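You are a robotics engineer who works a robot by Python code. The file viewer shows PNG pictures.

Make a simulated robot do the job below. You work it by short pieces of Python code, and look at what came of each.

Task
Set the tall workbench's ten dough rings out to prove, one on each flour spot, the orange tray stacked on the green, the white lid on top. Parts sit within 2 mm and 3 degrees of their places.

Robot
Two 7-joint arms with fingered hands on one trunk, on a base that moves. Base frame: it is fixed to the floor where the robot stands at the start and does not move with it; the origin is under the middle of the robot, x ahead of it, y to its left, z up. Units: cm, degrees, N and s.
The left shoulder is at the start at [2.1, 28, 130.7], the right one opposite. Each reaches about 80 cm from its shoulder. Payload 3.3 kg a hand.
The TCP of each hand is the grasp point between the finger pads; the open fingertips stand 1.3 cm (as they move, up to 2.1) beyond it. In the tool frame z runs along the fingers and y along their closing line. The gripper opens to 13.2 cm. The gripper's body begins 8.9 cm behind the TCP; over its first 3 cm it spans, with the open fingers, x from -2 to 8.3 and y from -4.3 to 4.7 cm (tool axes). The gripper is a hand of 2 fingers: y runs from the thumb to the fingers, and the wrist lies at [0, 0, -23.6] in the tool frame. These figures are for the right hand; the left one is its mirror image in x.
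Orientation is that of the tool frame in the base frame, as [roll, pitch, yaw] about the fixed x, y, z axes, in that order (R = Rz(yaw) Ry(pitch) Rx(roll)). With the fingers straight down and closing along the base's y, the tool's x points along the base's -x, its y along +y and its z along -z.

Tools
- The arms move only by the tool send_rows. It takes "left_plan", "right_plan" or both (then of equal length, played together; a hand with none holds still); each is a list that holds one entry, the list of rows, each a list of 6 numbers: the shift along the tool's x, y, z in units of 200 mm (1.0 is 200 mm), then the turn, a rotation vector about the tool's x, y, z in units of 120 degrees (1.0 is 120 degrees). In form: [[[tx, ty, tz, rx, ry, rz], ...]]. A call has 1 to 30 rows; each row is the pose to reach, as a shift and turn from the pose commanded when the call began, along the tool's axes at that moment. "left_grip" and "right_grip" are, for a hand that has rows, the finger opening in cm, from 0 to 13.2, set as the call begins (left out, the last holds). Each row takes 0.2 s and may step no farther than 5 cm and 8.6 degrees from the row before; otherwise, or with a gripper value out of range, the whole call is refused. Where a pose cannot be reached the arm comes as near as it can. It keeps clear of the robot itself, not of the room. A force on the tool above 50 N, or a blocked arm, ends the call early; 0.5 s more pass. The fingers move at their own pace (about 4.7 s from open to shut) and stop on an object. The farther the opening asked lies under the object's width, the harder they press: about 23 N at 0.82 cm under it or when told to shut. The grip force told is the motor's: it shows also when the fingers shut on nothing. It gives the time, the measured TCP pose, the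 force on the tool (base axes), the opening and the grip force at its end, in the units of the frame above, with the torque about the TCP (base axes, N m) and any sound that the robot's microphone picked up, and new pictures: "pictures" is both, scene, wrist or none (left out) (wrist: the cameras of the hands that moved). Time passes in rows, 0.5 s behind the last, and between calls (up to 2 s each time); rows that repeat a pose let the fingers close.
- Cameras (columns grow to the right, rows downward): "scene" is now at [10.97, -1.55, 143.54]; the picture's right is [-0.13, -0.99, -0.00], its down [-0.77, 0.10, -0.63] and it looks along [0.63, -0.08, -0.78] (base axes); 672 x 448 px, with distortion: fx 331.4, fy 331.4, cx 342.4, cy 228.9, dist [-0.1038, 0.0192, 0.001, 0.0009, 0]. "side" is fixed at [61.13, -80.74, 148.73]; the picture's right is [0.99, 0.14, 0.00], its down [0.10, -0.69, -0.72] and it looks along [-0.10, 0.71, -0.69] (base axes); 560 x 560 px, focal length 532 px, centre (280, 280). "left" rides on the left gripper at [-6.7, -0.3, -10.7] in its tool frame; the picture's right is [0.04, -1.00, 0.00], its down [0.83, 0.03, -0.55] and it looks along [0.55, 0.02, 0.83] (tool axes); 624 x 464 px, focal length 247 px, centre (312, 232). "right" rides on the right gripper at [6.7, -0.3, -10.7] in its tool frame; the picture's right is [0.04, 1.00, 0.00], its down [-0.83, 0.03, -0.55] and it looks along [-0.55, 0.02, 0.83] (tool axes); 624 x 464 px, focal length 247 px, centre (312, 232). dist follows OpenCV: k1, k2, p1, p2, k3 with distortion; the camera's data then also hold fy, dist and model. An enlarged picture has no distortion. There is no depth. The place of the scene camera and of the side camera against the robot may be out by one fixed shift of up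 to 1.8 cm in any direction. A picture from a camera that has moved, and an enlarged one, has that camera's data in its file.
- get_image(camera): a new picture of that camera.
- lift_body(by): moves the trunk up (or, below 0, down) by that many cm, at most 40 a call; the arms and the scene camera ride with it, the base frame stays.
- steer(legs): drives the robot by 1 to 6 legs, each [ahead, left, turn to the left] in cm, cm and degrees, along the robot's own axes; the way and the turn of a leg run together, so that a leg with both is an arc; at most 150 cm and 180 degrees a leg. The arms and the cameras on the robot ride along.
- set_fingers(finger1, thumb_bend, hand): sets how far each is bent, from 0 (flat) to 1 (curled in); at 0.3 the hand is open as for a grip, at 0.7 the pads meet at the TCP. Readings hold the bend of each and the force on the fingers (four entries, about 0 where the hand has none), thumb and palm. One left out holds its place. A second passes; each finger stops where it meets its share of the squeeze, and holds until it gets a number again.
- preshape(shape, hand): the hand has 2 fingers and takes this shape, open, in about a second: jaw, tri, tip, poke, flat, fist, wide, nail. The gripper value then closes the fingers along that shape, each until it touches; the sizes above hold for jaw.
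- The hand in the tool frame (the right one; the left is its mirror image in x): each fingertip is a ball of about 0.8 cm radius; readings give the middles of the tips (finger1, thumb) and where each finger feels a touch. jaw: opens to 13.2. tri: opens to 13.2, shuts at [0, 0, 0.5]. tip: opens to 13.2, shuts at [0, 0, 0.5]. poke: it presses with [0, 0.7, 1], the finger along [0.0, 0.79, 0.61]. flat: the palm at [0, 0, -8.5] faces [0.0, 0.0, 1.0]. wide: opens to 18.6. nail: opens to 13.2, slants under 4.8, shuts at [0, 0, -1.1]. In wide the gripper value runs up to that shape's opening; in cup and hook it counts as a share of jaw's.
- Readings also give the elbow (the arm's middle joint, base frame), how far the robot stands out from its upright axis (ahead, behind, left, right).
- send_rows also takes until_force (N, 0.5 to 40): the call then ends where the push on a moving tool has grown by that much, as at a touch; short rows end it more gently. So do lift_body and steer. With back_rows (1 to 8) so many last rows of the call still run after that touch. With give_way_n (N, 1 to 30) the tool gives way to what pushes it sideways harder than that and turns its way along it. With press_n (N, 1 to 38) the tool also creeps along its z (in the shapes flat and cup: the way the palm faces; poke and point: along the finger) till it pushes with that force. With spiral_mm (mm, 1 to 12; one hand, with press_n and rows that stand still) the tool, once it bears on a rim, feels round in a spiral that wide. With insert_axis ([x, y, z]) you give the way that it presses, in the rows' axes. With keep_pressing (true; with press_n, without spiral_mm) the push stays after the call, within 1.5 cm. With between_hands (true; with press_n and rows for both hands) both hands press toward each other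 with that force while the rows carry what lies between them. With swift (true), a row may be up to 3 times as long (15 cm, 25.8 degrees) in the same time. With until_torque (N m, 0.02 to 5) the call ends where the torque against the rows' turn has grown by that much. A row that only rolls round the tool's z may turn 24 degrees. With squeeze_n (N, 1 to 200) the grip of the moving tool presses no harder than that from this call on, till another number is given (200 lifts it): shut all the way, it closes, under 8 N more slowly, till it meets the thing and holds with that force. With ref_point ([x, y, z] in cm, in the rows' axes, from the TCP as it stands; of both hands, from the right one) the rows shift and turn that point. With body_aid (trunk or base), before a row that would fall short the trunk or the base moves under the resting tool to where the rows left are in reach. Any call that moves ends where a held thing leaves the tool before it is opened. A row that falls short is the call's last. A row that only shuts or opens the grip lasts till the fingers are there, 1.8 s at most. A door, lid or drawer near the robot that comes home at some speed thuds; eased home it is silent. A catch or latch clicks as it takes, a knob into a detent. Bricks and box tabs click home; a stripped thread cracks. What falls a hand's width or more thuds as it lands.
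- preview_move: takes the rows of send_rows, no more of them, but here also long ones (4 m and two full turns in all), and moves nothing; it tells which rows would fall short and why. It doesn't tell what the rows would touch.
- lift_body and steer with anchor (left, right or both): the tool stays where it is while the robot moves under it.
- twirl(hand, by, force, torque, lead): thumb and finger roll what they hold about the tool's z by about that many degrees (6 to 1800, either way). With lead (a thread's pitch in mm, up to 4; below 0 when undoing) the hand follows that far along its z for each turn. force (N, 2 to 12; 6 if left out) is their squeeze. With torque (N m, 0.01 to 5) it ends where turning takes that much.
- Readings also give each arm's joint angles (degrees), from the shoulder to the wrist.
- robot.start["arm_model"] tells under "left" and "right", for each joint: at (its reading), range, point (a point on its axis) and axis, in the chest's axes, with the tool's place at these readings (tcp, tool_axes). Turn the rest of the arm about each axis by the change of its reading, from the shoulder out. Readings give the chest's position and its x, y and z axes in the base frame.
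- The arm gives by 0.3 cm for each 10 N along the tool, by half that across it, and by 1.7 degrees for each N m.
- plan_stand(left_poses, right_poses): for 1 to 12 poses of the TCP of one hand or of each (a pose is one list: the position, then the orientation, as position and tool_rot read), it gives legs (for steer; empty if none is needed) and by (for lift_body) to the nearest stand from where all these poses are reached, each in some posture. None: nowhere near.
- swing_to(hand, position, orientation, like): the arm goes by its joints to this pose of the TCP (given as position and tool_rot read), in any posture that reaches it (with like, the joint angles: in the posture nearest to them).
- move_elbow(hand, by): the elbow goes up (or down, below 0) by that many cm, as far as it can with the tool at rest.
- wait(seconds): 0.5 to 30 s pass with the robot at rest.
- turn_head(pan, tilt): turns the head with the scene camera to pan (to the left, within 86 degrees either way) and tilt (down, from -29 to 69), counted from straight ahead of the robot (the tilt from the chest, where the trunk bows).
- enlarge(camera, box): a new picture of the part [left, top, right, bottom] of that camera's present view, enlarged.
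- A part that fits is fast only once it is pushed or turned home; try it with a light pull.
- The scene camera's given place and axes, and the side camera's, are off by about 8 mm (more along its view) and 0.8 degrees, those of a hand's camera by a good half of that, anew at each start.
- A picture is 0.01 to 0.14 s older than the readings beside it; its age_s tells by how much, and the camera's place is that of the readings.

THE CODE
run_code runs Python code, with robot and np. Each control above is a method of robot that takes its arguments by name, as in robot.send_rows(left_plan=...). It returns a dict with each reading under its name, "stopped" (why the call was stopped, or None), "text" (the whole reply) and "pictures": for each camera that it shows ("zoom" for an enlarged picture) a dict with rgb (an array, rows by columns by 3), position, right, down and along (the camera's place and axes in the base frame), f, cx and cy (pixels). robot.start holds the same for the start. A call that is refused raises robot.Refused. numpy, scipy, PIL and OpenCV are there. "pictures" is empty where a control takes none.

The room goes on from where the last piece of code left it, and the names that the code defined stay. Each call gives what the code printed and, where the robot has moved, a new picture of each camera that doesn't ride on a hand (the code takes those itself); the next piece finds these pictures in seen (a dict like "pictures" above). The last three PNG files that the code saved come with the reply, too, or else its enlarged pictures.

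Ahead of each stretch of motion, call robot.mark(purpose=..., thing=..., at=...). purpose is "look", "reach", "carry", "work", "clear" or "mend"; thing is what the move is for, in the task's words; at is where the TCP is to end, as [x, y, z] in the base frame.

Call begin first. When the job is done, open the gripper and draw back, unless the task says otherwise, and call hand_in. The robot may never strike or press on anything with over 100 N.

Request:
begin()

```text
The code runs in /workdir/runs/start0.
clock: 0.0
left_position: [28.23, -3.14, 107.0]
left_tool_rot: [179.9, -0.2, -180.0]
left_ft_force: [0.1, 0.1, 0.1]
left_moment: [-0.01, 0.0, -0.02]
left_finger_gap: 13.19
left_gripper_force: 0.1
left_shape: jaw
left_bend: [0.3, 0.3]
left_finger forces: [0.0, 0.1, 0.0, 0.0, 0.1, 0.0]
left_fingertips: [[0.0, 7.47, 0.53], [0.02, -7.49, 0.56]]
left_joint angles: [107.7, -15.5, -91.5, 90.0, -83.7, 16.6, -73.8]
left_elbow: [28.22, 17.67, 138.94]
right_position: [28.63, -36.6, 112.98]
right_tool_rot: [179.9, -0.1, 180.0]
right_ft_force: [-0.5, -0.6, -0.1]
right_moment: [0.02, 0.0, 0.0]
right_finger_gap: 13.19
right_gripper_force: 0.1
right_shape: jaw
right_bend: [0.3, 0.3]
right_finger forces: [0.0, 0.1, 0.0, 0.0, 0.1, 0.0]
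right_fingertips: [[0.01, 7.41, 0.58], [0.0, -7.46, 0.52]]
right_joint angles: [-19.0, 134.1, 26.9, 131.0, -60.7, 30.1, 67.2]
right_elbow: [11.01, -47.82, 149.81]
trunk travel left (down, up): [-58.8, 17.2]
robot x, y, heading: [-0.16, 0.21, -0.2]
stands out: [37.3, 28.0, 34.2, 55.7]
chest position: [0.52, -0.27, 130.62]
chest axes: [[1.0, 0.0, -0.0089], [0.0, 1.0, 0.0021], [0.0089, -0.0021, 1.0]]
head pan, tilt: [-7.7, 50.7]
at 0 s; pictures: scene, side
```

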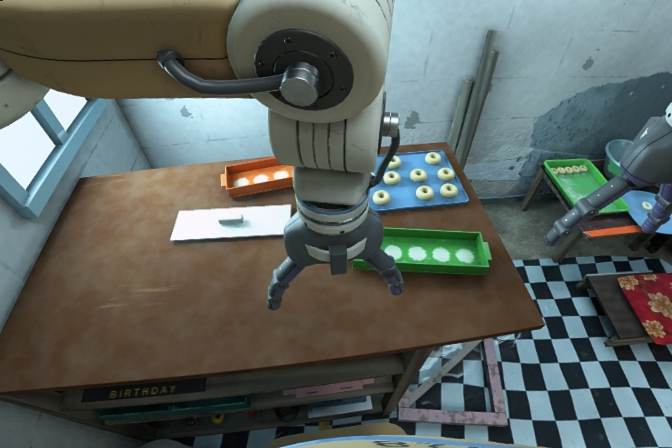

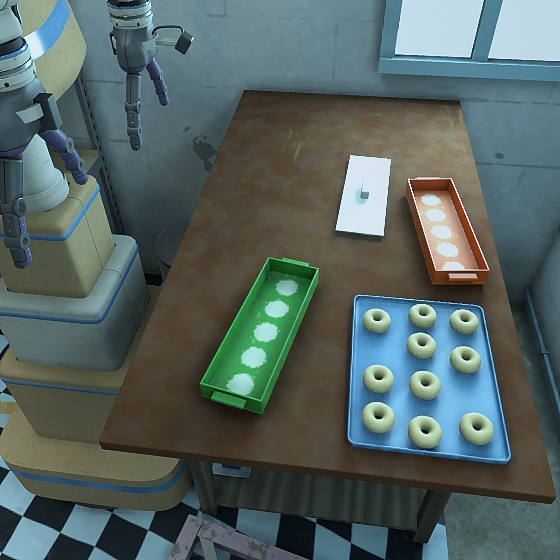

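```python
import json
print(robot.start.keys())
for k,v in robot.start['pictures'].items():
    print(k,{a:b for a,b in v.items() if a!='rgb'})
print(robot.start['arm_model'])
from PIL import Image
def save(p,name): Image.fromarray(np.asarray(p['rgb']).astype(np.uint8)).save(name)
z1=robot.enlarge(camera='side',box=[180,240,340,430])
print(z1['text'])
z2=robot.enlarge(camera='side',box=[325,140,505,300])
z3=robot.enlarge(camera='side',box=[335,285,520,470])
for i,z in enumerate([z1,z2,z3]):
    p=z['pictures']['zoom']; print({a:b for a,b in p.items() if a!='rgb'},p['rgb'].shape)
```

```text
dict_keys(['stopped', 'text', 'clock', 'left_position', 'left_tool_rot', 'left_ft_force', 'left_moment', 'left_finger_gap', 'left_gripper_force', 'left_shape', 'left_bend', 'left_finger forces', 'left_fingertips', 'left_joint angles', 'left_elbow', 'right_position', 'right_tool_rot', 'right_ft_force', 'right_moment', 'right_finger_gap', 'right_gripper_force', 'right_shape', 'right_bend', 'right_finger forces', 'right_fingertips', 'right_joint angles', 'right_elbow', 'trunk travel left (down, up)', 'robot x, y, heading', 'stands out', 'chest position', 'chest axes', 'head pan, tilt', 'pictures', 'arm_model'])
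scene {'position': array([ 10.97,  -1.55, 143.54]), 'right': array([-0.1331, -0.9911, -0.0017]), 'down': array([-0.7689,  0.1043, -0.6308]), 'along': array([ 0.6254, -0.0827, -0.7759]), 'f': 331.4, 'cx': 342.4, 'cy': 228.9, 'fy': 331.4, 'dist': array([-0.1038,  0.0192,  0.001 ,  0.0009,  0.    ]), 'model': 'radial', 'age_s': 0.12}
right {'position': array([ 22.01, -36.96, 123.73]), 'right': array([-0.0399,  0.9992,  0.0012]), 'down': array([0.8326, 0.0326, 0.5529]), 'along': array([ 0.5524,  0.0231, -0.8333]), 'f': 247.2, 'cx': 312.0, 'cy': 232.0, 'age_s': 0.113}
left {'position': array([ 35.01,  -3.5 , 117.78]), 'right': array([-4.230e-02, -9.991e-01, -6.000e-04]), 'down': array([-0.8316,  0.0349,  0.5543]), 'along': array([-0.5538,  0.024 , -0.8324]), 'f': 247.2, 'cx': 312.0, 'cy': 232.0, 'age_s': 0.124}
side {'position': array([ 61.13, -80.74, 148.73]), 'right': array([0.9897, 0.1428, 0.    ]), 'down': array([ 0.0992, -0.6876, -0.7193]), 'along': array([-0.1027,  0.7119, -0.6947]), 'f': 532.1, 'cx': 280.0, 'cy': 280.0, 'age_s': 0.118}
{'left': {'at': [107.69, -15.54, -91.45, 89.99, -83.72, 16.57, -73.76], 'range': [[-66.0, 170.0], [-23.0, 147.0], [-147.0, 147.0], [2.0, 144.0], [-84.0, 84.0], [-115.0, 115.0], [-172.0, 172.0]], 'point': [[1.61, 21.69, 0.05], [1.61, 28.29, 0.04], [9.62, 25.96, 2.62], [27.61, 17.78, 8.36], [25.32, -2.05, 7.14], [27.33, -2.64, 0.37], [27.39, -2.66, -5.13]], 'axis': [[0.0, -1.0, 0.0021], [-0.3067, 0.002, 0.9518], [-0.917, 0.2674, -0.296], [0.3131, 0.0224, -0.9495], [-0.9171, 0.2671, -0.2961], [0.2798, 0.9601, -0.0003], [-0.0109, 0.0035, 0.9999]], 'slides': [False, False, False, False, False, False, False], 'tcp': [27.59, -2.73, -23.26], 'tool_axes': [[-0.9999, 0.0, -0.0109], [0.0001, 1.0, -0.0035], [0.0109, -0.0035, -0.9999]]}, 'right': {'at':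 [-18.98, 134.13, 26.89, 130.96, -60.71, 30.09, 67.17], 'range': [[-66.0, 170.0], [-23.0, 147.0], [-147.0, 147.0], [2.0, 144.0], [-84.0, 84.0], [-115.0, 115.0], [-172.0, 172.0]], 'point': [[1.61, -21.15, 0.14], [1.61, -27.75, 0.15], [3.57, -34.01, 5.92], [10.83, -47.72, 19.44], [24.35, -34.66, 12.6], [27.69, -36.05, 6.52], [27.75, -36.07, 1.02]], 'axis': [[0.0, -1.0, 0.0021], [-0.9466, 0.0007, 0.3224], [0.2244, -0.7164, 0.6606], [-0.2218, 0.6225, 0.7505], [0.7916, -0.3345, 0.5114], [0.3881, 0.9216, 0.0021], [0.0116, -0.0026, -0.9999]], 'slides': [False, False, False, False, False, False, False], 'tcp': [27.96, -36.11, -17.12], 'tool_axes': [[-0.9999, 0.0001, -0.0116], [0.0002, 1.0, -0.0026], [0.0116, -0.0026, -0.9999]]}}
2.95 times; it has an f, cx and cy of its own
{'position': array([ 61.13, -80.74, 148.73]), 'right': array([0.9897, 0.1428, 0.    ]), 'down': array([ 0.0992, -0.6876, -0.7193]), 'along': array([-0.1027,  0.7119, -0.6947]), 'f': 1568.4, 'cx': 338.9, 'cy': 117.9, 'age_s': 0.118} (560, 560, 3)
{'position': array([ 61.13, -80.74, 148.73]), 'right': array([0.9897, 0.1428, 0.    ]), 'down': array([ 0.0992, -0.6876, -0.7193]), 'along': array([-0.1027,  0.7119, -0.6947]), 'f': 1655.5, 'cx': -140.0, 'cy': 466.7, 'age_s': 0.118} (560, 560, 3)
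{'position': array([ 61.13, -80.74, 148.73]), 'right': array([0.9897, 0.1428, 0.    ]), 'down': array([ 0.0992, -0.6876, -0.7193]), 'along': array([-0.1027,  0.7119, -0.6947]), 'f': 1610.8, 'cx': -166.5, 'cy': -15.1, 'age_s': 0.118} (560, 560, 3)
at 0 s; pictures: 002_zoom.png, 003_zoom.png, 004_zoom.png
```

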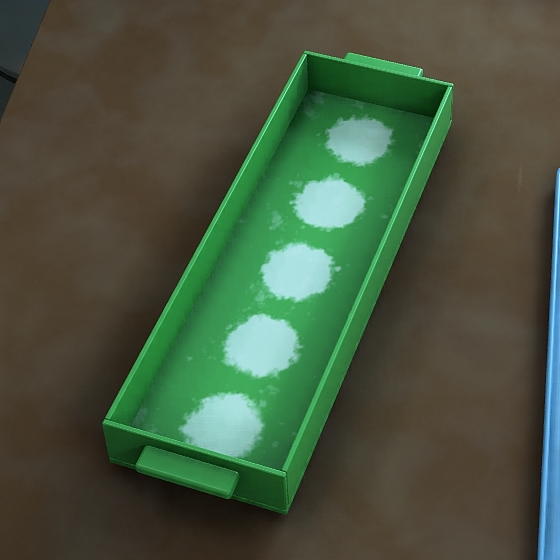

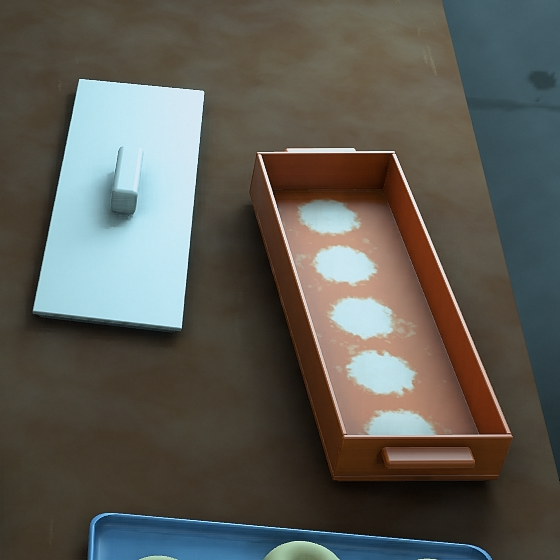

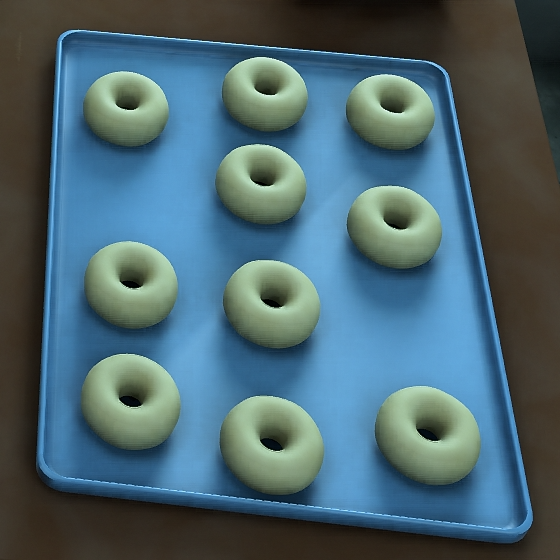

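```python
Z=[z1['pictures']['zoom'],z2['pictures']['zoom'],z3['pictures']['zoom']]
s0=robot.start['pictures']
save(s0['right'],'r0.png');save(s0['left'],'l0.png')
z4=robot.enlarge(camera='scene',box=[340,135,505,285])['pictures']['zoom']
z5=robot.enlarge(camera='scene',box=[160,145,310,250])['pictures']['zoom']
for p in (z4,z5): print({a:b for a,b in p.items() if a!='rgb'},p['rgb'].shape)
save(z4,'z4.png');save(z5,'z5.png')
Image.fromarray(np.hstack([s0['left']['rgb'],s0['right']['rgb']])).save('lr.png')
```

```text
{'position': array([ 10.97,  -1.55, 143.54]), 'right': array([-0.1331, -0.9911, -0.0017]), 'down': array([-0.7689,  0.1043, -0.6308]), 'along': array([ 0.6254, -0.0827, -0.7759]), 'f': 959.8, 'cx': 96.1, 'cy': 281.3, 'age_s': 0.12} (448, 672, 3)
{'position': array([ 10.97,  -1.55, 143.54]), 'right': array([-0.1331, -0.9911, -0.0017]), 'down': array([-0.7689,  0.1043, -0.6308]), 'along': array([ 0.6254, -0.0827, -0.7759]), 'f': 1359.3, 'cx': 792.3, 'cy': 358.8, 'age_s': 0.12} (448, 672, 3)
at 0 s; pictures: z4.png, z5.png, lr.png
```

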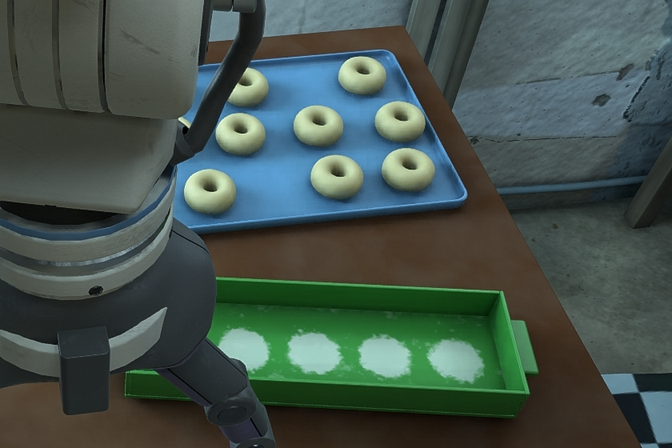

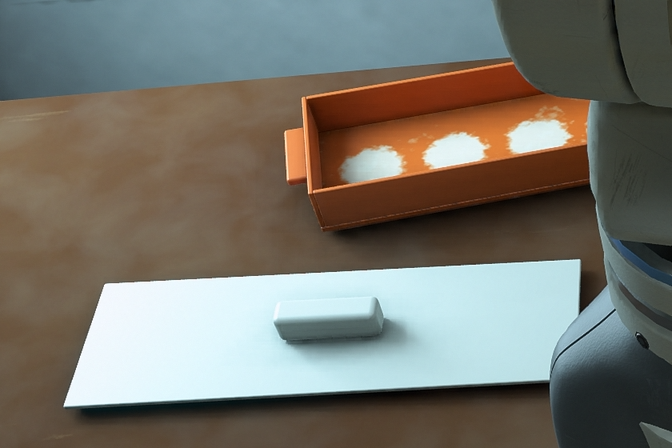

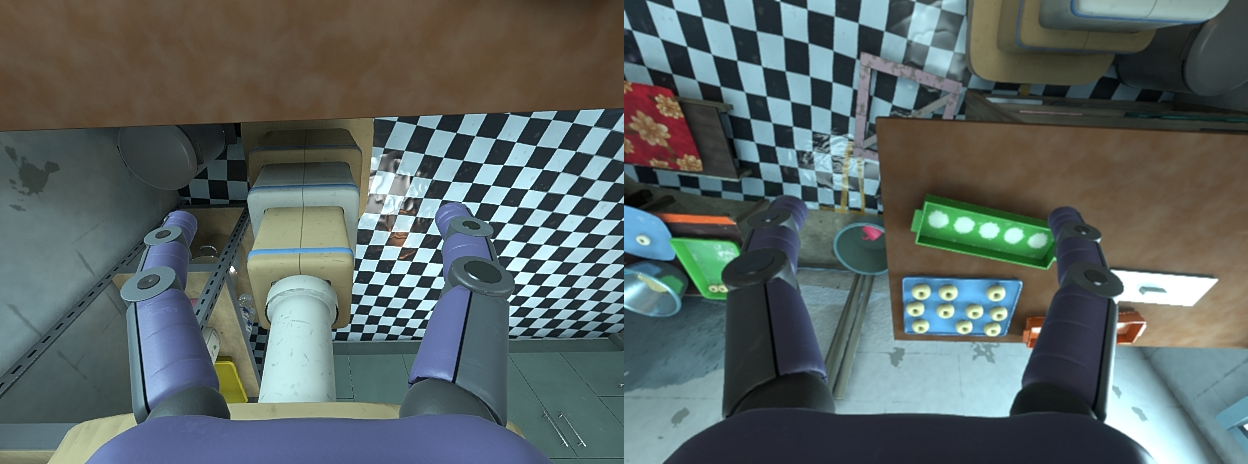

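```python
import cv2
from scipy.spatial.transform import Rotation as Rot
from scipy.optimize import least_squares
np.set_printoptions(precision=2,suppress=True,linewidth=150)
def ray(p,uv):
    u,v=uv
    if 'dist' in p and p.get('dist') is not None:
        K=np.array([[p['f'],0,p['cx']],[0,p.get('fy',p['f']),p['cy']],[0,0,1]])
        x,y=cv2.undistortPoints(np.array([[[u,v]]],float),K,np.array(p['dist'],float))[0,0]
    else: x,y=(u-p['cx'])/p['f'],(v-p['cy'])/p['f']
    d=np.array(p['along'])+x*np.array(p['right'])+y*np.array(p['down'])
    return np.array(p['position'],float),d/np.linalg.norm(d)
def tri(obs):
    A=np.zeros((3,3));b=np.zeros(3);rs=[ray(p,uv) for p,uv in obs]
    for o,d in rs:
        M=np.eye(3)-np.outer(d,d);A+=M;b+=M@o
    X=np.linalg.solve(A,b)
    return X,[round(float(np.linalg.norm(np.cross(X-o,d))),2) for o,d in rs]
def onz(p,uv,z):
    o,d=ray(p,uv);return o+d*(z-o[2])/d[2]
def proj(p,X):
    X=np.atleast_2d(X)-np.array(p['position'])
    x=X@np.array(p['right']);y=X@np.array(p['down']);z=X@np.array(p['along'])
    x=x/z;y=y/z
    if p.get('dist') is not None:
        k1,k2,p1,p2,k3=p['dist'];r2=x*x+y*y;c=1+k1*r2+k2*r2*r2+k3*r2**3
        x,y=x*c+2*p1*x*y+p2*(r2+2*x*x),y*c+p1*(r2+2*y*y)+2*p2*x*y
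    return np.c_[x*p['f']+p['cx'],y*p.get('fy',p['f'])+p['cy']]
for n,o in dict(
 g1=[(Z[0],(103,421)),(z4,(529,393))],
 g2=[(Z[0],(287,475)),(z4,(502,291))],
 g3=[(Z[0],(305,52)),(z4,(125,372))],
 g1b=[(Z[0],(110,462)),(z4,(517,417))],
 ring_a=[(Z[2],(131,390)),(z4,(409,160))],
 ring_b=[(Z[2],(428,420)),(z4,(363,68))],
 ring_c=[(Z[2],(126,95)),(z4,(210,183))],
 lid1=[(Z[1],(79,79)),(z5,(64,406))],
 lid2=[(Z[1],(204,90)),(z5,(104,283))],
 lid3=[(Z[1],(182,327)),(z5,(580,259))],
 o1=[(Z[1],(257,152)),(z5,(310,192))],
 o2=[(Z[1],(394,152)),(z5,(302,97))],
 ).items(): print(n,*tri(o))
print(tri([(s0['scene'],(544,325)),(s0['side'],(100,443)),(s0['right'],(876-624,118))]))
```

```text
g1 [ 43.58 -37.61  84.62] [0.41, 0.41]
g2 [ 52.94 -39.38  84.58] [0.31, 0.31]
g3 [49.11 -9.04 84.62] [0.54, 0.54]
g1b [ 43.59 -37.82  81.34] [0.35, 0.35]
ring_a [ 69.36 -38.01  83.1 ] [0.45, 0.45]
ring_b [ 82.71 -37.81  83.14] [0.26, 0.26]
ring_c [ 68.8  -19.55  83.27] [0.4, 0.4]
lid1 [62.04 32.88 82.14] [0.48, 0.48]
lid2 [71.45 32.39 82.22] [0.39, 0.39]
lid3 [69.94  3.73 81.91] [0.32, 0.32]
o1 [74.56 19.61 85.24] [0.36, 0.36]
o2 [83.88 20.99 85.16] [0.3, 0.3]
(array([ 30.27, -46.46,  79.66]), [0.95, 0.14, 1.03])
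at 0 s; pictures: none, as the robot has not moved
```

```python
def rpy(R): return Rot.from_matrix(R).as_euler('xyz',degrees=True)
def Rm(e): return Rot.from_euler('xyz',e,degrees=True).as_matrix()
Rdown=Rm([180,0,180])
def Rt(yaw=0,tilt=0,tdir=0):
    # fingers leaning by tilt toward direction tdir
    ax=np.array([np.sin(np.radians(tdir)),-np.cos(np.radians(tdir)),0])
    return Rot.from_rotvec(ax*np.radians(tilt)).as_matrix()@Rm([0,0,yaw])@Rdown
print(Rt(0,30)[:,2])
for hand in ['right','left']:
  for P in ([51,-24,83],[69,-38,82],[83,-38,82],[83,-19,82],[82,-4,82],[80,15,82],[66,18,84]):
    for tilt in (0,30,45):
        try:
            r=robot.plan_stand(**{hand+'_poses':[list(P)+list(rpy(Rt(0,tilt)))]})
            print(hand,P,tilt,r['text'][:200].replace('\n',' | '))
        except Exception as e: print(e)
```

```text
[ 0.5   0.   -0.87]
right [51, -24, 83] 0 legs: [[0.0, 0.0, 15.0]] | by: -10.0
right [51, -24, 83] 30 legs: [] | by: -10.0
right [51, -24, 83] 45 legs: [] | by: 0.0
right [69, -38, 82] 0 legs: [[0.0, -7.5, 0.0], [0.0, 0.0, 60.0]] | by: -20.0
right [69, -38, 82] 30 legs: [[0.0, 0.0, 30.0]] | by: -20.0
right [69, -38, 82] 45 legs: [[0.0, 0.0, 15.0]] | by: -20.0
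right [83, -38, 82] 0 legs: None | by: None
right [83, -38, 82] 30 legs: [[0.0, -7.5, 0.0], [0.0, 0.0, 60.0]] | by: -30.0
right [83, -38, 82] 45 legs: [[0.0, -7.5, 0.0], [0.0, 0.0, 60.0]] | by: -30.0
right [83, -19, 82] 0 legs: None | by: None
right [83, -19, 82] 30 legs: [[0.0, 0.0, 60.0]] | by: -30.0
right [83, -19, 82] 45 legs: [[0.0, 0.0, 60.0]] | by: -20.0
right [82, -4, 82] 0 legs: None | by: None
right [82, -4, 82] 30 legs: [[0.0, 0.0, 60.0]] | by: -30.0
right [82, -4, 82] 45 legs: [[0.0, 0.0, 60.0]] | by: -20.0
right [80, 15, 82] 0 legs: [[0.0, 0.0, 90.0]] | by: -30.0
right [80, 15, 82] 30 legs: [[0.0, 0.0, 90.0]] | by: -20.0
right [80, 15, 82] 45 legs: [[0.0, 0.0, 60.0]] | by: -30.0
right [66, 18, 84] 0 legs: [[0.0, 0.0, 90.0]] | by: -10.0
right [66, 18, 84] 30 legs: [[0.0, 0.0, 60.0]] | by: -10.0
right [66, 18, 84] 45 legs: [[0.0, 0.0, 60.0]] | by: -10.0
left [51, -24, 83] 0 legs: [[0.0, 0.0, -60.0]] | by: -20.0
left [51, -24, 83] 30 legs: [[0.0, -7.5, 0.0], [0.0, 0.0, -30.0]] | by: -30.0
left [51, -24, 83] 45 legs: [[0.0, -7.5, 0.0], [0.0, 0.0, -30.0]] | by: -20.0
left [69, -38, 82] 0 legs: [[0.0, -7.5, 0.0], [0.0, 0.0, -90.0]] | by: -30.0
left [69, -38, 82] 30 legs: [[0.0, -7.5, 0.0], [0.0, 0.0, -90.0]] | by: -10.0
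left [69, -38, 82] 45 legs: [[0.0, 0.0, -90.0]] | by: -20.0
left [83, -38, 82] 0 legs: None | by: None
left [83, -38, 82] 30 legs: [[0.0, -7.5, 0.0], [0.0, 0.0, -90.0]] | by: -30.0
left [83, -38, 82] 45 legs: [[0.0, -7.5, 0.0], [0.0, 0.0, -90.0]] | by: -30.0
left [83, -19, 82] 0 legs: None | by: None
left [83, -19, 82] 30 legs: [[0.0, -7.5, 0.0], [0.0, 0.0, -90.0]] | by: -20.0
left [83, -19, 82] 45 legs: [[0.0, -7.5, 0.0], [0.0, 0.0, -60.0]] | by: -30.0
left [82, -4, 82] 0 legs: None | by: None
left [82, -4, 82] 30 legs: [[0.0, -7.5, 0.0], [0.0, 0.0, -60.0]] | by: -30.0
left [82, -4, 82] 45 legs: [[0.0, 0.0, -60.0]] | by: -20.0
left [80, 15, 82] 0 legs: None | by: None
left [80, 15, 82] 30 legs: [[0.0, 0.0, -60.0]] | by: -20.0
left [80, 15, 82] 45 legs: [[0.0, 0.0, -30.0]] | by: -40.0
left [66, 18, 84] 0 legs: [[0.0, 0.0, -60.0]] | by: -10.0
left [66, 18, 84] 30 legs: [[0.0, 0.0, -15.0]] | by: -20.0
left [66, 18, 84] 45 legs: [[0.0, 0.0, -15.0]] | by: -10.0
at 0 s; pictures: scene, side
```

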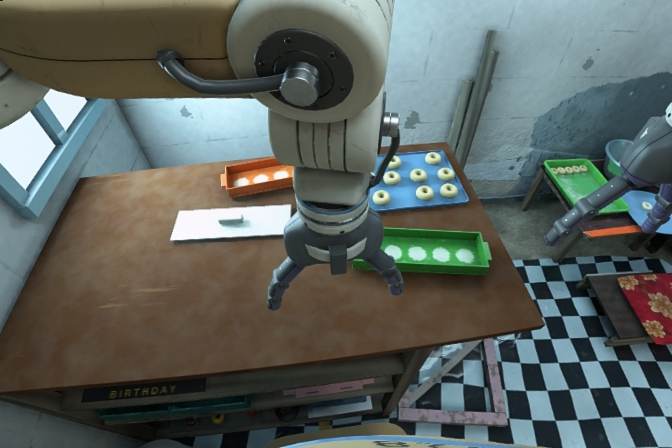

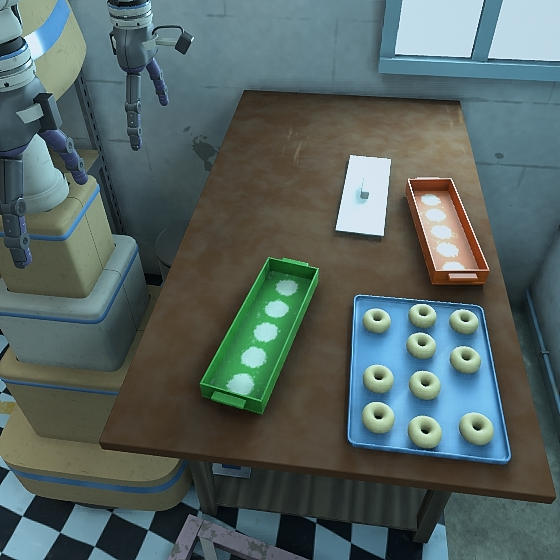

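```python
def ortho(p,z,x0,x1,y0,y1,s,grid=10):
    # picture: up=+x, left=+y
    xs=np.arange(x1,x0,-1/s);ys=np.arange(y1,y0,-1/s)
    X,Y=np.meshgrid(xs,ys,indexing='ij')
    P=np.c_[X.ravel(),Y.ravel(),np.full(X.size,z)]
    uv=proj(p,P); bad=((P-p['position'])@p['along'])<1; uv[bad]=-100
    uv=uv.reshape(*X.shape,2).astype(np.float32)
    im=cv2.remap(np.asarray(p['rgb']),uv[...,0],uv[...,1],cv2.INTER_CUBIC)
    if grid:
        for x in np.arange(np.ceil(x0/grid)*grid,x1,grid):
            r=int(round((x1-x)*s));cv2.line(im,(0,r),(im.shape[1],r),(255,255,0),1);cv2.putText(im,'%g'%x,(2,r-2),0,.4,(255,0,0),1)
        for y in np.arange(np.ceil(y0/grid)*grid,y1,grid):
            c=int(round((y1-y)*s));cv2.line(im,(c,0),(c,im.shape[0]),(255,255,0),1);cv2.putText(im,'%g'%y,(c+2,10),0,.4,(255,0,0),1)
    return im
Image.fromarray(np.hstack([ortho(s0[k],0,-80,140,-140,60,3,20) for k in ('right','left')])).save('f1.png')
Image.fromarray(np.hstack([ortho(s0[k],0,-80,140,-140,60,3,20) for k in ('scene','side')])).save('f2.png')
a=robot.enlarge(camera='right',box=[200,0,520,200])['pictures']['zoom']
b=robot.enlarge(camera='side',box=[0,260,300,560])['pictures']['zoom']
print(a['rgb'].shape)
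im=np.zeros((560,624+560,3),np.uint8);im[:464,:624]=a['rgb'];im[:,624:]=b['rgb'];Image.fromarray(im).save('f3.png')
```

```text
(464, 624, 3)
at 0 s; pictures: f1.png, f2.png, f3.png
```

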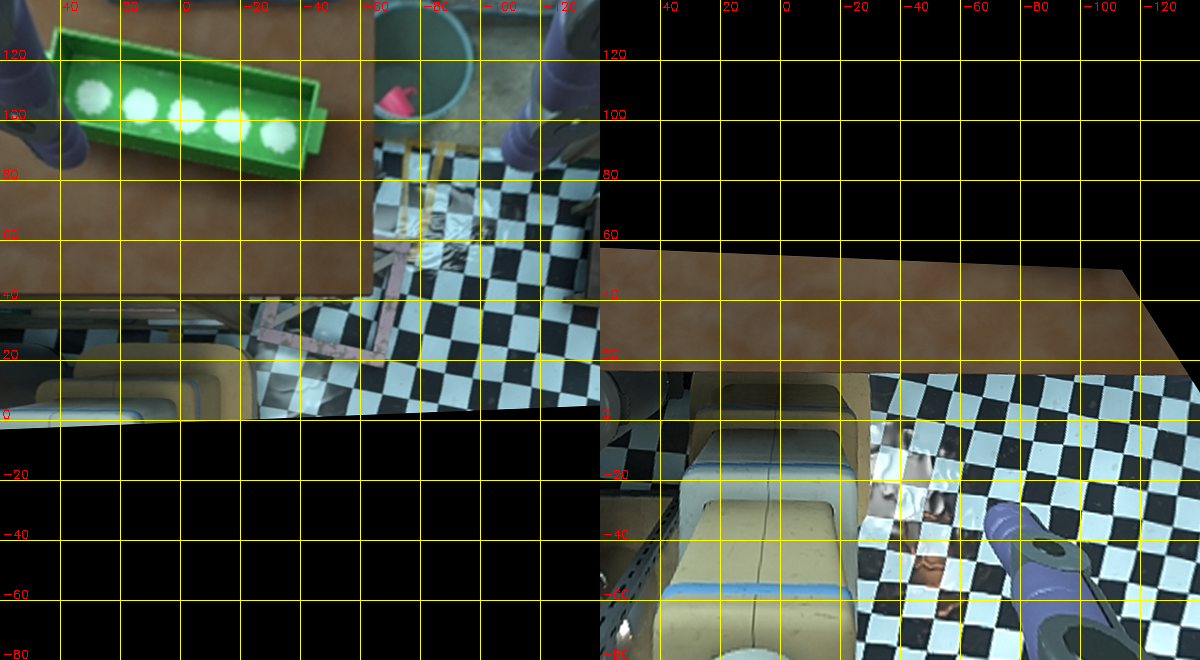

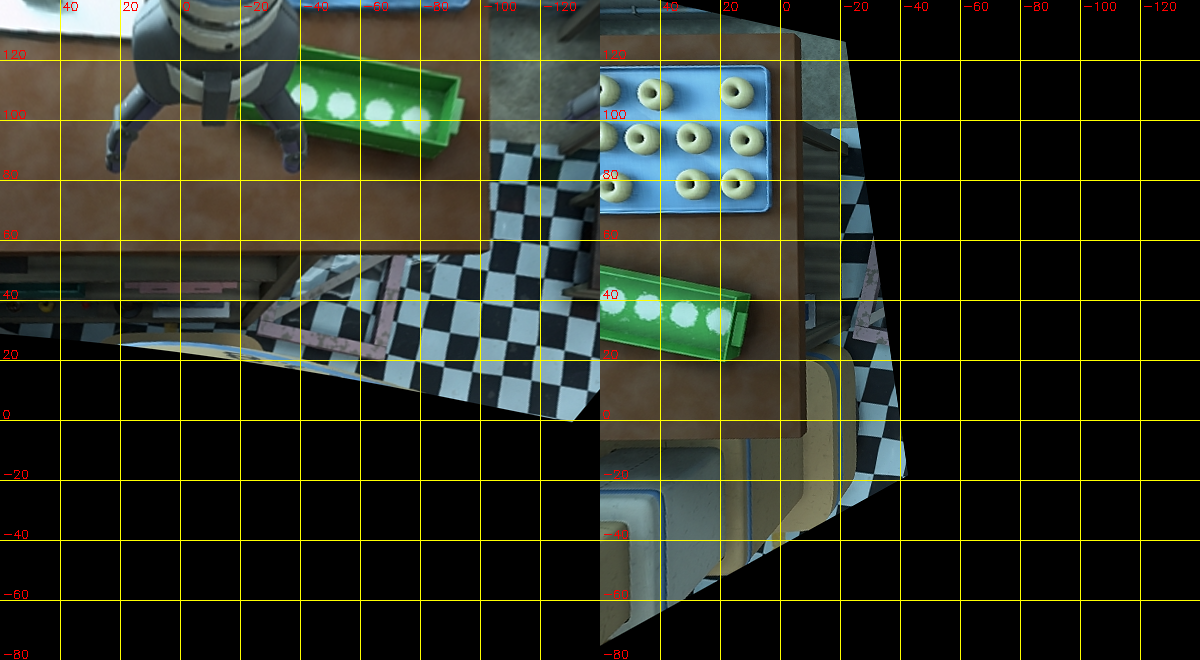

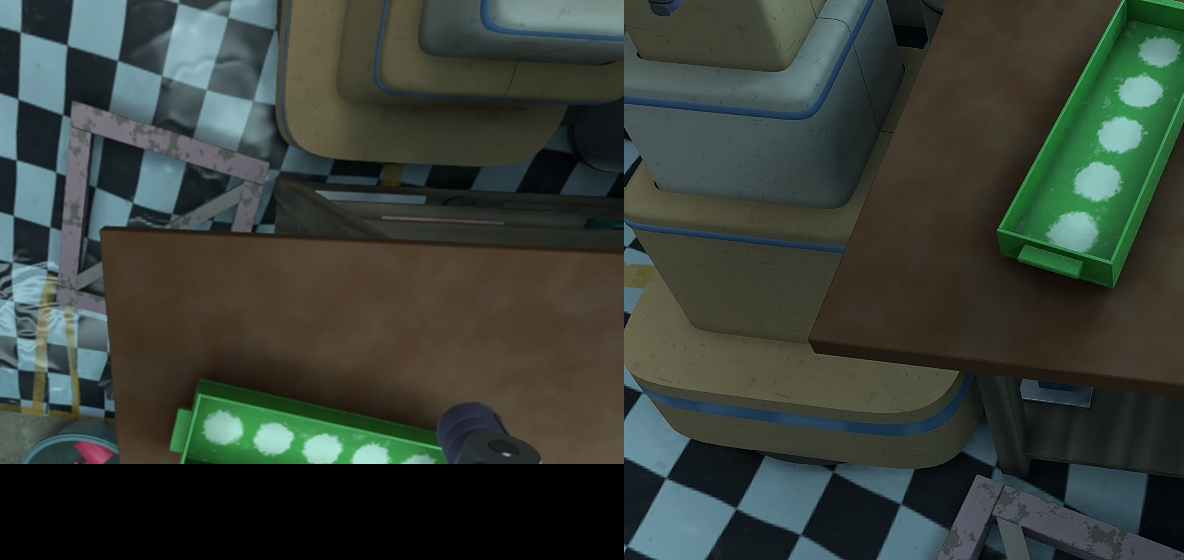

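```python
fa=robot.enlarge(camera='right',box=[300,0,520,140])['pictures']['zoom']
fb=robot.enlarge(camera='side',box=[130,430,270,560])['pictures']['zoom']
fc=robot.enlarge(camera='scene',box=[260,330,470,448])['pictures']['zoom']
fd=robot.enlarge(camera='left',box=[100,100,400,300])['pictures']['zoom']
def br(im,g=0.6): return (255*(np.asarray(im)/255.)**g).astype(np.uint8)
def cat(ims,name):
    h=max(i.shape[0] for i in ims)
    Image.fromarray(np.hstack([np.pad(i,((0,h-i.shape[0]),(0,0),(0,0))) for i in ims])).save(name)
cat([br(fa['rgb']),br(fb['rgb'])],'f1.png');cat([br(fc['rgb']),br(fd['rgb'])],'f2.png')
cat([br(ortho(p,16,-40,45,-45,45,5,10)) for p in (fa,b,fd)],'f3.png')
```

```text
at 0 s; pictures: f1.png, f2.png, f3.png
```

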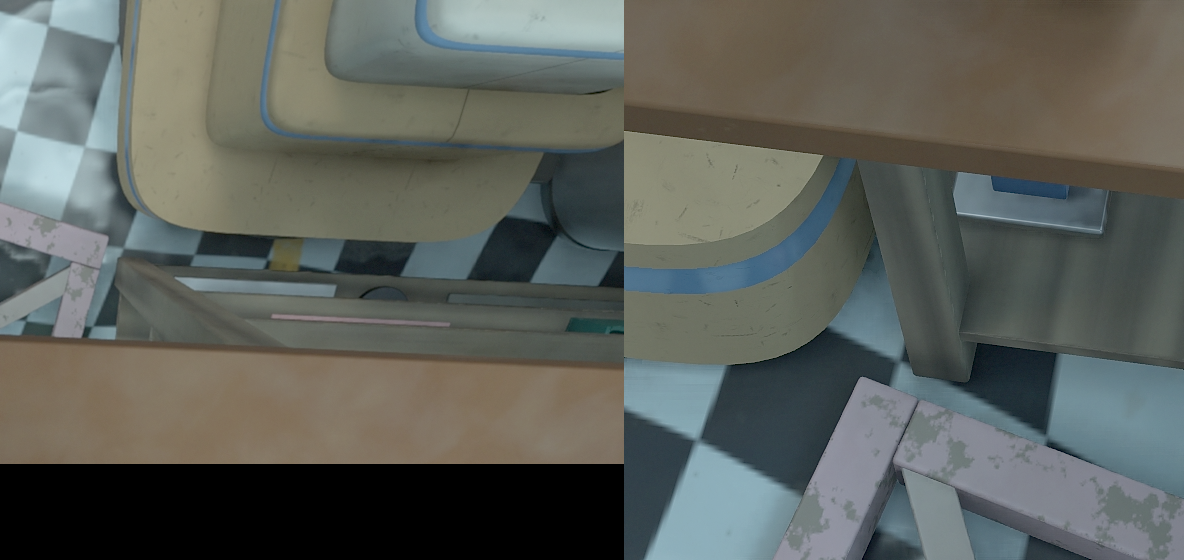

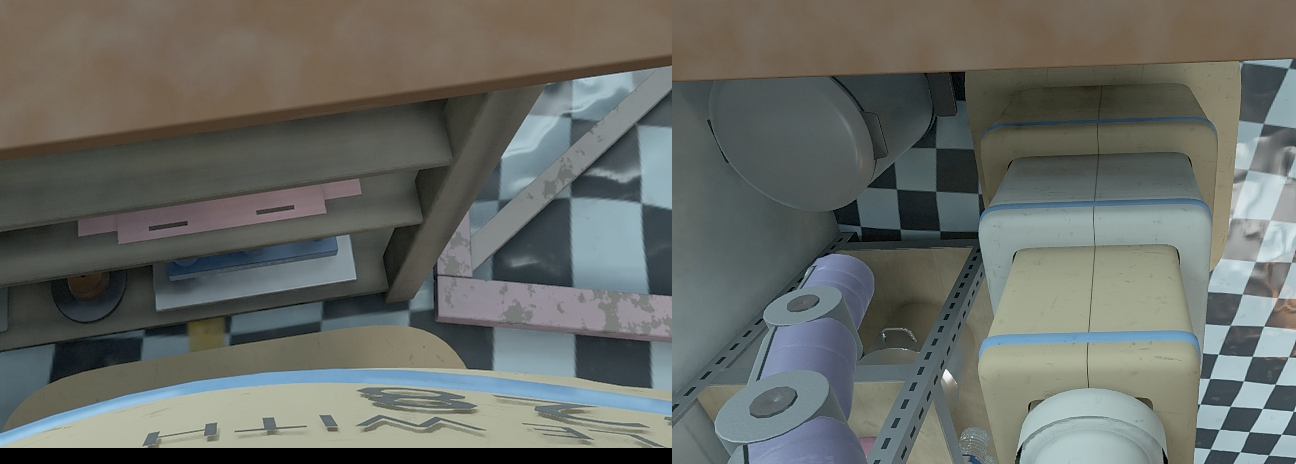

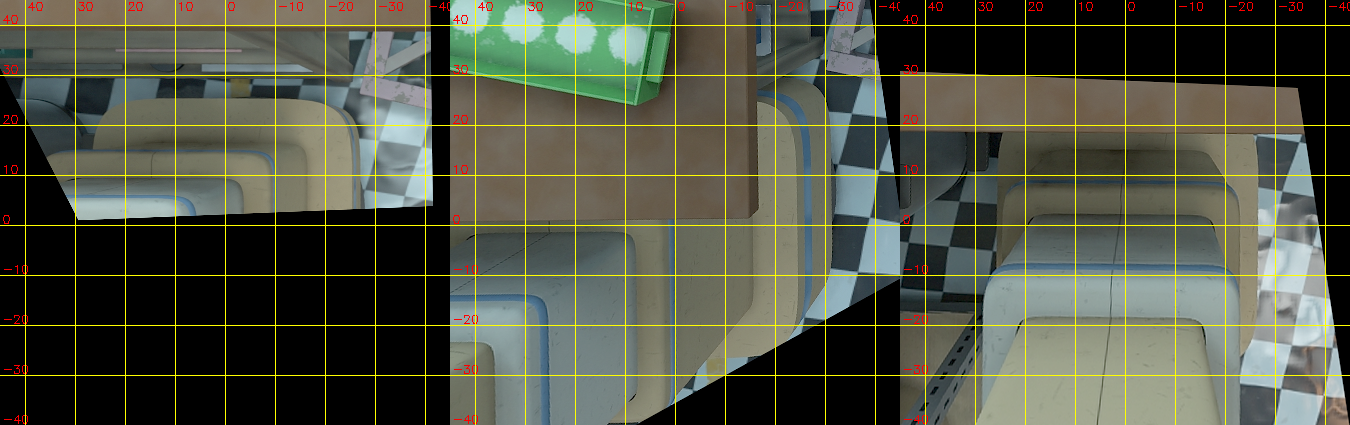

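```python
print('frame corner',tri([(fa,(107,237)),(fb,(862-624,377)),(fc,(438,317))]))
print('leg corner',tri([(fa,(117,262)),(fb,(914-624,375)),(fc,(408,301))]))
print('pedal',onz(fd,(955-672,113),3),'rack',onz(fd,(975-672,243),0),onz(fd,(975-672,243),8))
AM=robot.start['arm_model']
def fk(hand,q):
    m=AM[hand];T=np.eye(4);pts=[];axs=[]
    for i in range(7):
        a=np.array(m['axis'][i]);a/=np.linalg.norm(a);p=np.array(m['point'][i])
        pts.append(T[:3,:3]@p+T[:3,3]);axs.append(T[:3,:3]@a)
        R=cv2.Rodrigues(a*np.radians(q[i]-m['at'][i]))[0]
        Ti=np.eye(4);Ti[:3,:3]=R;Ti[:3,3]=p-R@p;T=T@Ti
    return T[:3,:3]@np.array(m['tcp'])+T[:3,3],T[:3,:3]@np.array(m['tool_axes']).T,np.array(pts),np.array(axs)
def ik(hand,P,R,q0,stand,margin=3):
    c=np.array(stand[:3]);C=Rm([0,0,stand[3]])
    Pl=C.T@(np.array(P)-c);Rl=C.T@R
    rg=np.array(AM[hand]['range']);lo=rg[:,0]+margin;hi=rg[:,1]-margin
    q=np.clip(np.array(q0,float),lo,hi)
    for it in range(120):
        p,Rr,pts,axs=fk(hand,q)
        e=np.r_[Pl-p,30*cv2.Rodrigues(Rl@Rr.T)[0].ravel()]
        if np.linalg.norm(e)<0.02:break
        J=np.vstack([np.cross(axs,p-pts).T,30*axs.T])
        free=np.ones(7,bool)
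        for _ in range(3):
            Jf=J*free
            dq=np.degrees(Jf.T@np.linalg.solve(Jf@Jf.T+2*np.eye(6),e))
            bad=((q<=lo+1e-6)&(dq<0))|((q>=hi-1e-6)&(dq>0))
            if not bad.any():break
            free&=~bad
        dq*=min(1,15/max(1e-9,np.abs(dq).max()));q=np.clip(q+dq,lo,hi)
    return q,np.linalg.norm(e),C@pts[3]+c
ringpx=[(126,97),(265,83),(393,97),(261,172),(396,214),(131,271),(272,290),(130,390),(272,432),(428,422)]
rings0=np.array([onz(Z[2],u,82.6) for u in ringpx]);print(rings0)
gs0=np.array([onz(Z[0],u,81) for u in [(223,425),(261,345),(296,271),(329,203),(359,140)]]);print(gs0)
os0=np.array([onz(Z[1],u,81) for u in [(401,432),(381,372),(362,317),(345,265),(328,217)]]);print(os0)
rng=np.random.default_rng(0)
rg=np.array(AM['left']['range'])
def best(P,R,stand,n=12,hand='left'):
    rg=np.array(AM[hand]['range'])
    S=[ik(hand,P,R,rng.uniform(rg[:,0],rg[:,1]),stand) for _ in range(n)]
    S.sort(key=lambda s:s[1]);return S
for zc in (105,112,120):
  st=[1,-4,zc,-90]
  for yaw in (-90,90):
    print(zc,yaw)
    for s in best([81,6,83.5],Rt(yaw+8),st)[:4]: print('  ',s)
```

```text
frame corner (array([ 27.92, -25.35,   2.45]), [0.96, 0.44, 0.55])
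leg corner (array([ 30.86, -22.95,  -1.95]), [0.62, 0.2, 0.49])
pedal [ 8.25 31.9   3.  ] rack [-24.73  34.57  -0.  ] [-20.67  31.98   8.  ]
[[ 68.58 -19.47  82.6 ]
 [ 76.21 -17.32  82.6 ]
 [ 83.15 -17.37  82.6 ]
 [ 75.7  -23.81  82.6 ]
 [ 82.46 -25.65  82.6 ]
 [ 68.99 -31.2   82.6 ]
 [ 75.89 -31.36  82.6 ]
 [ 69.02 -38.05  82.6 ]
 [ 75.49 -39.34  82.6 ]
 [ 82.64 -37.79  82.6 ]]
[[ 48.45 -34.8   81.  ]
 [ 49.47 -29.42  81.  ]
 [ 50.5  -23.99  81.  ]
 [ 51.57 -18.55  81.  ]
 [ 52.61 -13.09  81.  ]]
[[82.92 -3.71 81.  ]
 [82.18  1.77 81.  ]
 [81.4   7.18 81.  ]
 [80.67 12.7  81.  ]
 [79.86 18.16 81.  ]]
105 -90
   (array([  28.71,  114.61, -138.14,   39.62,   43.17,   66.64, -150.02]), np.float64(0.00505503551074815), array([ 56.57,   1.26, 113.07]))
   (array([  22.87,  118.02, -124.75,   48.57,   20.32,   65.86, -169.  ]), np.float64(0.005226872644887972), array([ 56.11,   0.43, 115.04]))
   (array([  22.86,  118.02, -124.75,   48.58,   20.32,   65.85, -169.  ]), np.float64(0.006414420504851513), array([ 56.11,   0.42, 115.04]))
   (array([  33.65,  113.33, -143.84,   34.72,   49.77,   67.83, -143.87]), np.float64(0.007090771067603575), array([ 56.7 ,   1.86, 112.01]))
105 90
   (array([ -48.34,   77.8 ,  120.2 ,   19.86,   59.86, -111.46,  123.55]), np.float64(0.005558255566890502), array([ 58.26,  -1.85, 103.53]))
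   (array([  33.74,  113.31, -144.  ,   34.62,   50.03,   67.81,   36.36]), np.float64(0.005853322000378197), array([ 56.7 ,   1.87, 111.99]))
   (array([  30.63,  111.18, -104.86,   32.14,  -52.61,   68.65,  -48.23]), np.float64(0.006878008181906008), array([ 57.44,  -0.91, 111.45]))
   (array([  30.55,  111.56, -104.76,   32.9 ,  -51.89,   68.36,  -47.5 ]), np.float64(0.007525021211077394), array([ 57.39,  -0.83, 111.61]))
112 -90
   (array([ 158.38,  120.89,  -60.64,   48.78,  -11.95, -110.44,    4.59]), np.float64(0.001606360553447568), array([ 55.52,   0.37, 100.55]))
   (array([ 158.08,  121.36,  -66.18,   49.48,    3.14, -110.48,   -7.08]), np.float64(0.0017860723721615376), array([ 55.48,   0.25, 100.39]))
   (array([ -23.03,   60.58,  126.04,   45.48,  -27.2 , -110.14,   16.71]), np.float64(0.0019219738959363553), array([ 55.75,   0.71, 101.29]))
   (array([ 157.35,  121.03,  -69.49,   48.58,   13.45, -110.42,  -15.07]), np.float64(0.0022670477369667362), array([ 55.58,   0.18, 100.59]))
112 90
   (array([153.92, 106.47, -70.74,  19.67,  57.95, -98.69, 124.95]), np.float64(0.0037307670609792827), array([ 57.96,  -2.28, 107.27]))
   (array([  34.36,  108.51, -144.  ,   42.67,   34.75,   58.32,   22.99]), np.float64(0.004029230954485494), array([ 57.44,   0.62, 116.99]))
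   (array([  55.12,  103.67, -122.74,   25.24,  -55.61,   61.64,  -52.16]), np.float64(0.004663376379207973), array([ 58.15,  -0.98, 113.31]))
   (array([  34.29,  108.51, -144.  ,   42.7 ,   34.84,   58.27,   23.06]), np.float64(0.011033586049393349), array([ 57.44,   0.62, 116.99]))
120 -90
   (array([-32.55,  59.55, 126.17,  25.23, -38.82, -89.69,  29.4 ]), np.float64(0.0038722473319357685), array([ 55.53,   2.65, 110.08]))
   (array([141.2 , 103.04, 143.33,   5.  , -42.32,  69.37, 136.8 ]), np.float64(0.004692752696171919), array([ 57.26,  -2.26, 112.14]))
   (array([-18.15,  55.44, 110.49,  39.79,   7.31, -97.05, -10.72]), np.float64(0.0048339272368272), array([ 54.75,  -0.24, 106.66]))
   (array([141.01, 102.98, 143.71,   5.12, -42.61,  69.19, 136.53]), np.float64(0.01012391744163281), array([ 57.27,  -2.27, 112.17]))
120 90
   (array([108.13, 105.95, 143.26,  15.95,  43.55,  61.72,  34.52]), np.float64(0.00567133668761143), array([ 56.81,   2.82, 114.79]))
   (array([108.51, 106.06, 142.97,  15.65,  43.63,  61.88,  34.61]), np.float64(0.0067904850780072775), array([ 56.79,   2.84, 114.73]))
   (array([107.11, 105.69, 144.  ,  16.72,  43.4 ,  61.26,  34.32]), np.float64(0.007484834589216994), array([ 56.86,   2.76, 114.97]))
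   (array([-63.  ,  78.73,  -7.59,  15.58, -43.73,  61.87, -44.03]), np.float64(0.009933619133324622), array([ 57.76,  -1.5 , 114.72]))
at 0 s; pictures: none, as the robot has not moved
```

```python
def rows_for(P0,R0,poses):
    return [list(np.r_[R0.T@(np.array(P)-P0)/20,Rot.from_matrix(R0.T@R).as_rotvec(degrees=True)/120]) for P,R in poses]
S=robot.start
def virt(poses,stand):
    c=np.array(stand[:3]);C=Rm([0,0,stand[3]]);c0=np.array([0,0,130.6])
    return [(C.T@(np.array(P)-c)+c0,C.T@R) for P,R in poses]
def G(yaw,tilt=0):
    # closing axis horizontal; tilt>0 leans fingers toward tool +x
    return Rm([0,0,yaw])@Rdown@Rm([0,tilt,0])
print(G(90,20))
st=[1.5,-2,110.6,-90]
P0=np.array(S['left_position']);R0=Rm(S['left_tool_rot'])
route=[([25,-38,96],G(-20)),([50,-30,96],G(60)),([68.6,-19.5,92],G(135)),([68.6,-19.5,82],G(135)),([68.6,-19.5,90],G(135)),([79.9,18.2,89],G(98)),([79.9,18.2,82],G(98)),([79.9,18.2,89],G(98)),
([69,-38,89],G(135)),([69,-38,82],G(135)),([82.9,-3.7,89],G(98)),([82.9,-3.7,82],G(98)),([82.6,-37.8,89],G(135,28)),([82.6,-37.8,82],G(135,28)),([48.5,-34.8,89],G(79,28)),([48.5,-34.8,82],G(79,28)),([52.6,-13,82],G(79,10)),([81.4,7.2,83],G(98)),([50.5,-24,88],G(79)),([66,18,84],G(87))]
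r=robot.preview_move(left_plan=[rows_for(P0,R0,virt(route,st))]);print(r['text']);print(r.keys())
```

```text
[[-0.   -1.   -0.  ]
 [-0.94  0.   -0.34]
 [ 0.34  0.   -0.94]]
Traceback (most recent call last):
  File "code8", line 16, in <module>
    r=robot.preview_move(left_plan=[rows_for(P0,R0,virt(route,st))]);print(r['text']);print(r.keys())
Refused: row 19 goes too far
at 0 s; pictures: scene, side
```

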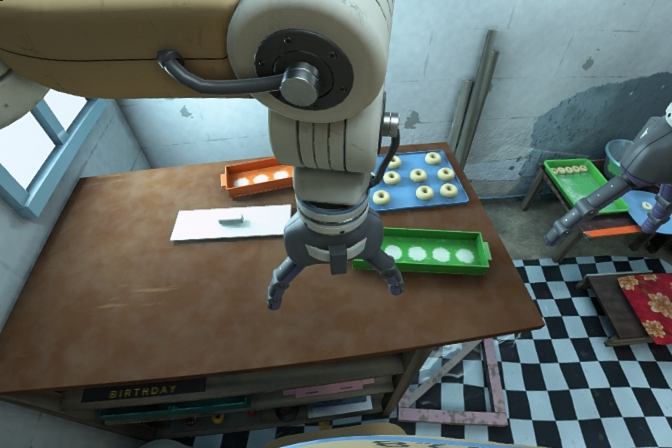

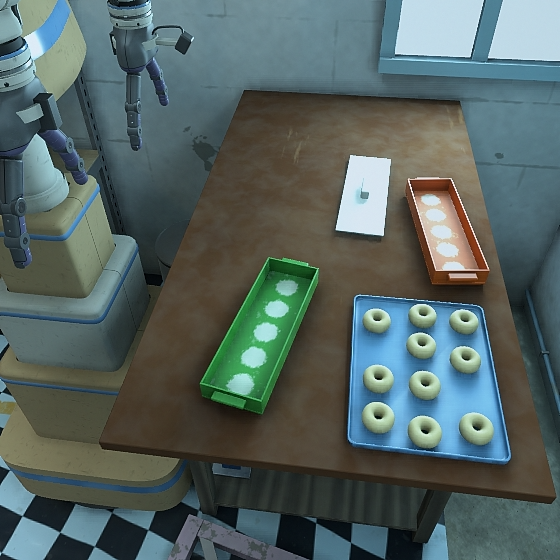

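```python
for n in (4,7,12,16):
    r=robot.preview_move(left_plan=[rows_for(P0,R0,virt(route[:n],st))]);print(n,r['text']);print()
print(r.keys())
```

```text
4 left hand would fall short: row 2, 3, 4 (row 2: joint 3, 5 at its end (1 is at the shoulder); short by 5.5 cm and 16.0 degrees; another posture of the arm reaches the last pose; with body_aid the robot looks for a place from which the rows are in reach)
left fingertips at the last pose, as now bent (base frame): [[22.6, 62.0, 101.4], [12.1, 72.5, 101.4]]

7 left hand would fall short: row 2, 3, 4, 5, 6, 7 (row 2: joint 3, 5 at its end (1 is at the shoulder); short by 5.5 cm and 16.0 degrees; another posture of the arm reaches the last pose; with body_aid the robot looks for a place from which the rows are in reach)
left fingertips at the last pose, as now bent (base frame): [[-19.3, 71.2, 101.3], [-21.4, 85.9, 101.2]]

12 left hand would fall short: row 2, 3, 4, 5, 6, 7, 8, 9, 10, 11, 12 (row 2: joint 3, 5 at its end (1 is at the shoulder); short by 5.5 cm and 16.0 degrees; another posture of the arm reaches the last pose; with body_aid the robot looks for a place from which the rows are in reach)
left fingertips at the last pose, as now bent (base frame): [[2.6, 74.2, 101.3], [0.5, 88.9, 101.3]]

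16 left hand would fall short: row 2, 3, 4, 5, 6, 7, 8, 9, 10, 11, 12, 13, 14, 15, 16 (row 2: joint 3, 5 at its end (1 is at the shoulder); short by 5.5 cm and 16.0 degrees; another posture of the arm reaches the last pose; with body_aid the robot looks for a place from which the rows are in reach)
left fingertips at the last pose, as now bent (base frame): [[31.5, 39.8, 101.6], [34.3, 54.4, 101.5]]

dict_keys(['stopped', 'text', 'left hand would fall short', 'left fingertips at the last pose, as now bent (base frame)', 'pictures'])
at 0 s; pictures: scene, side
```

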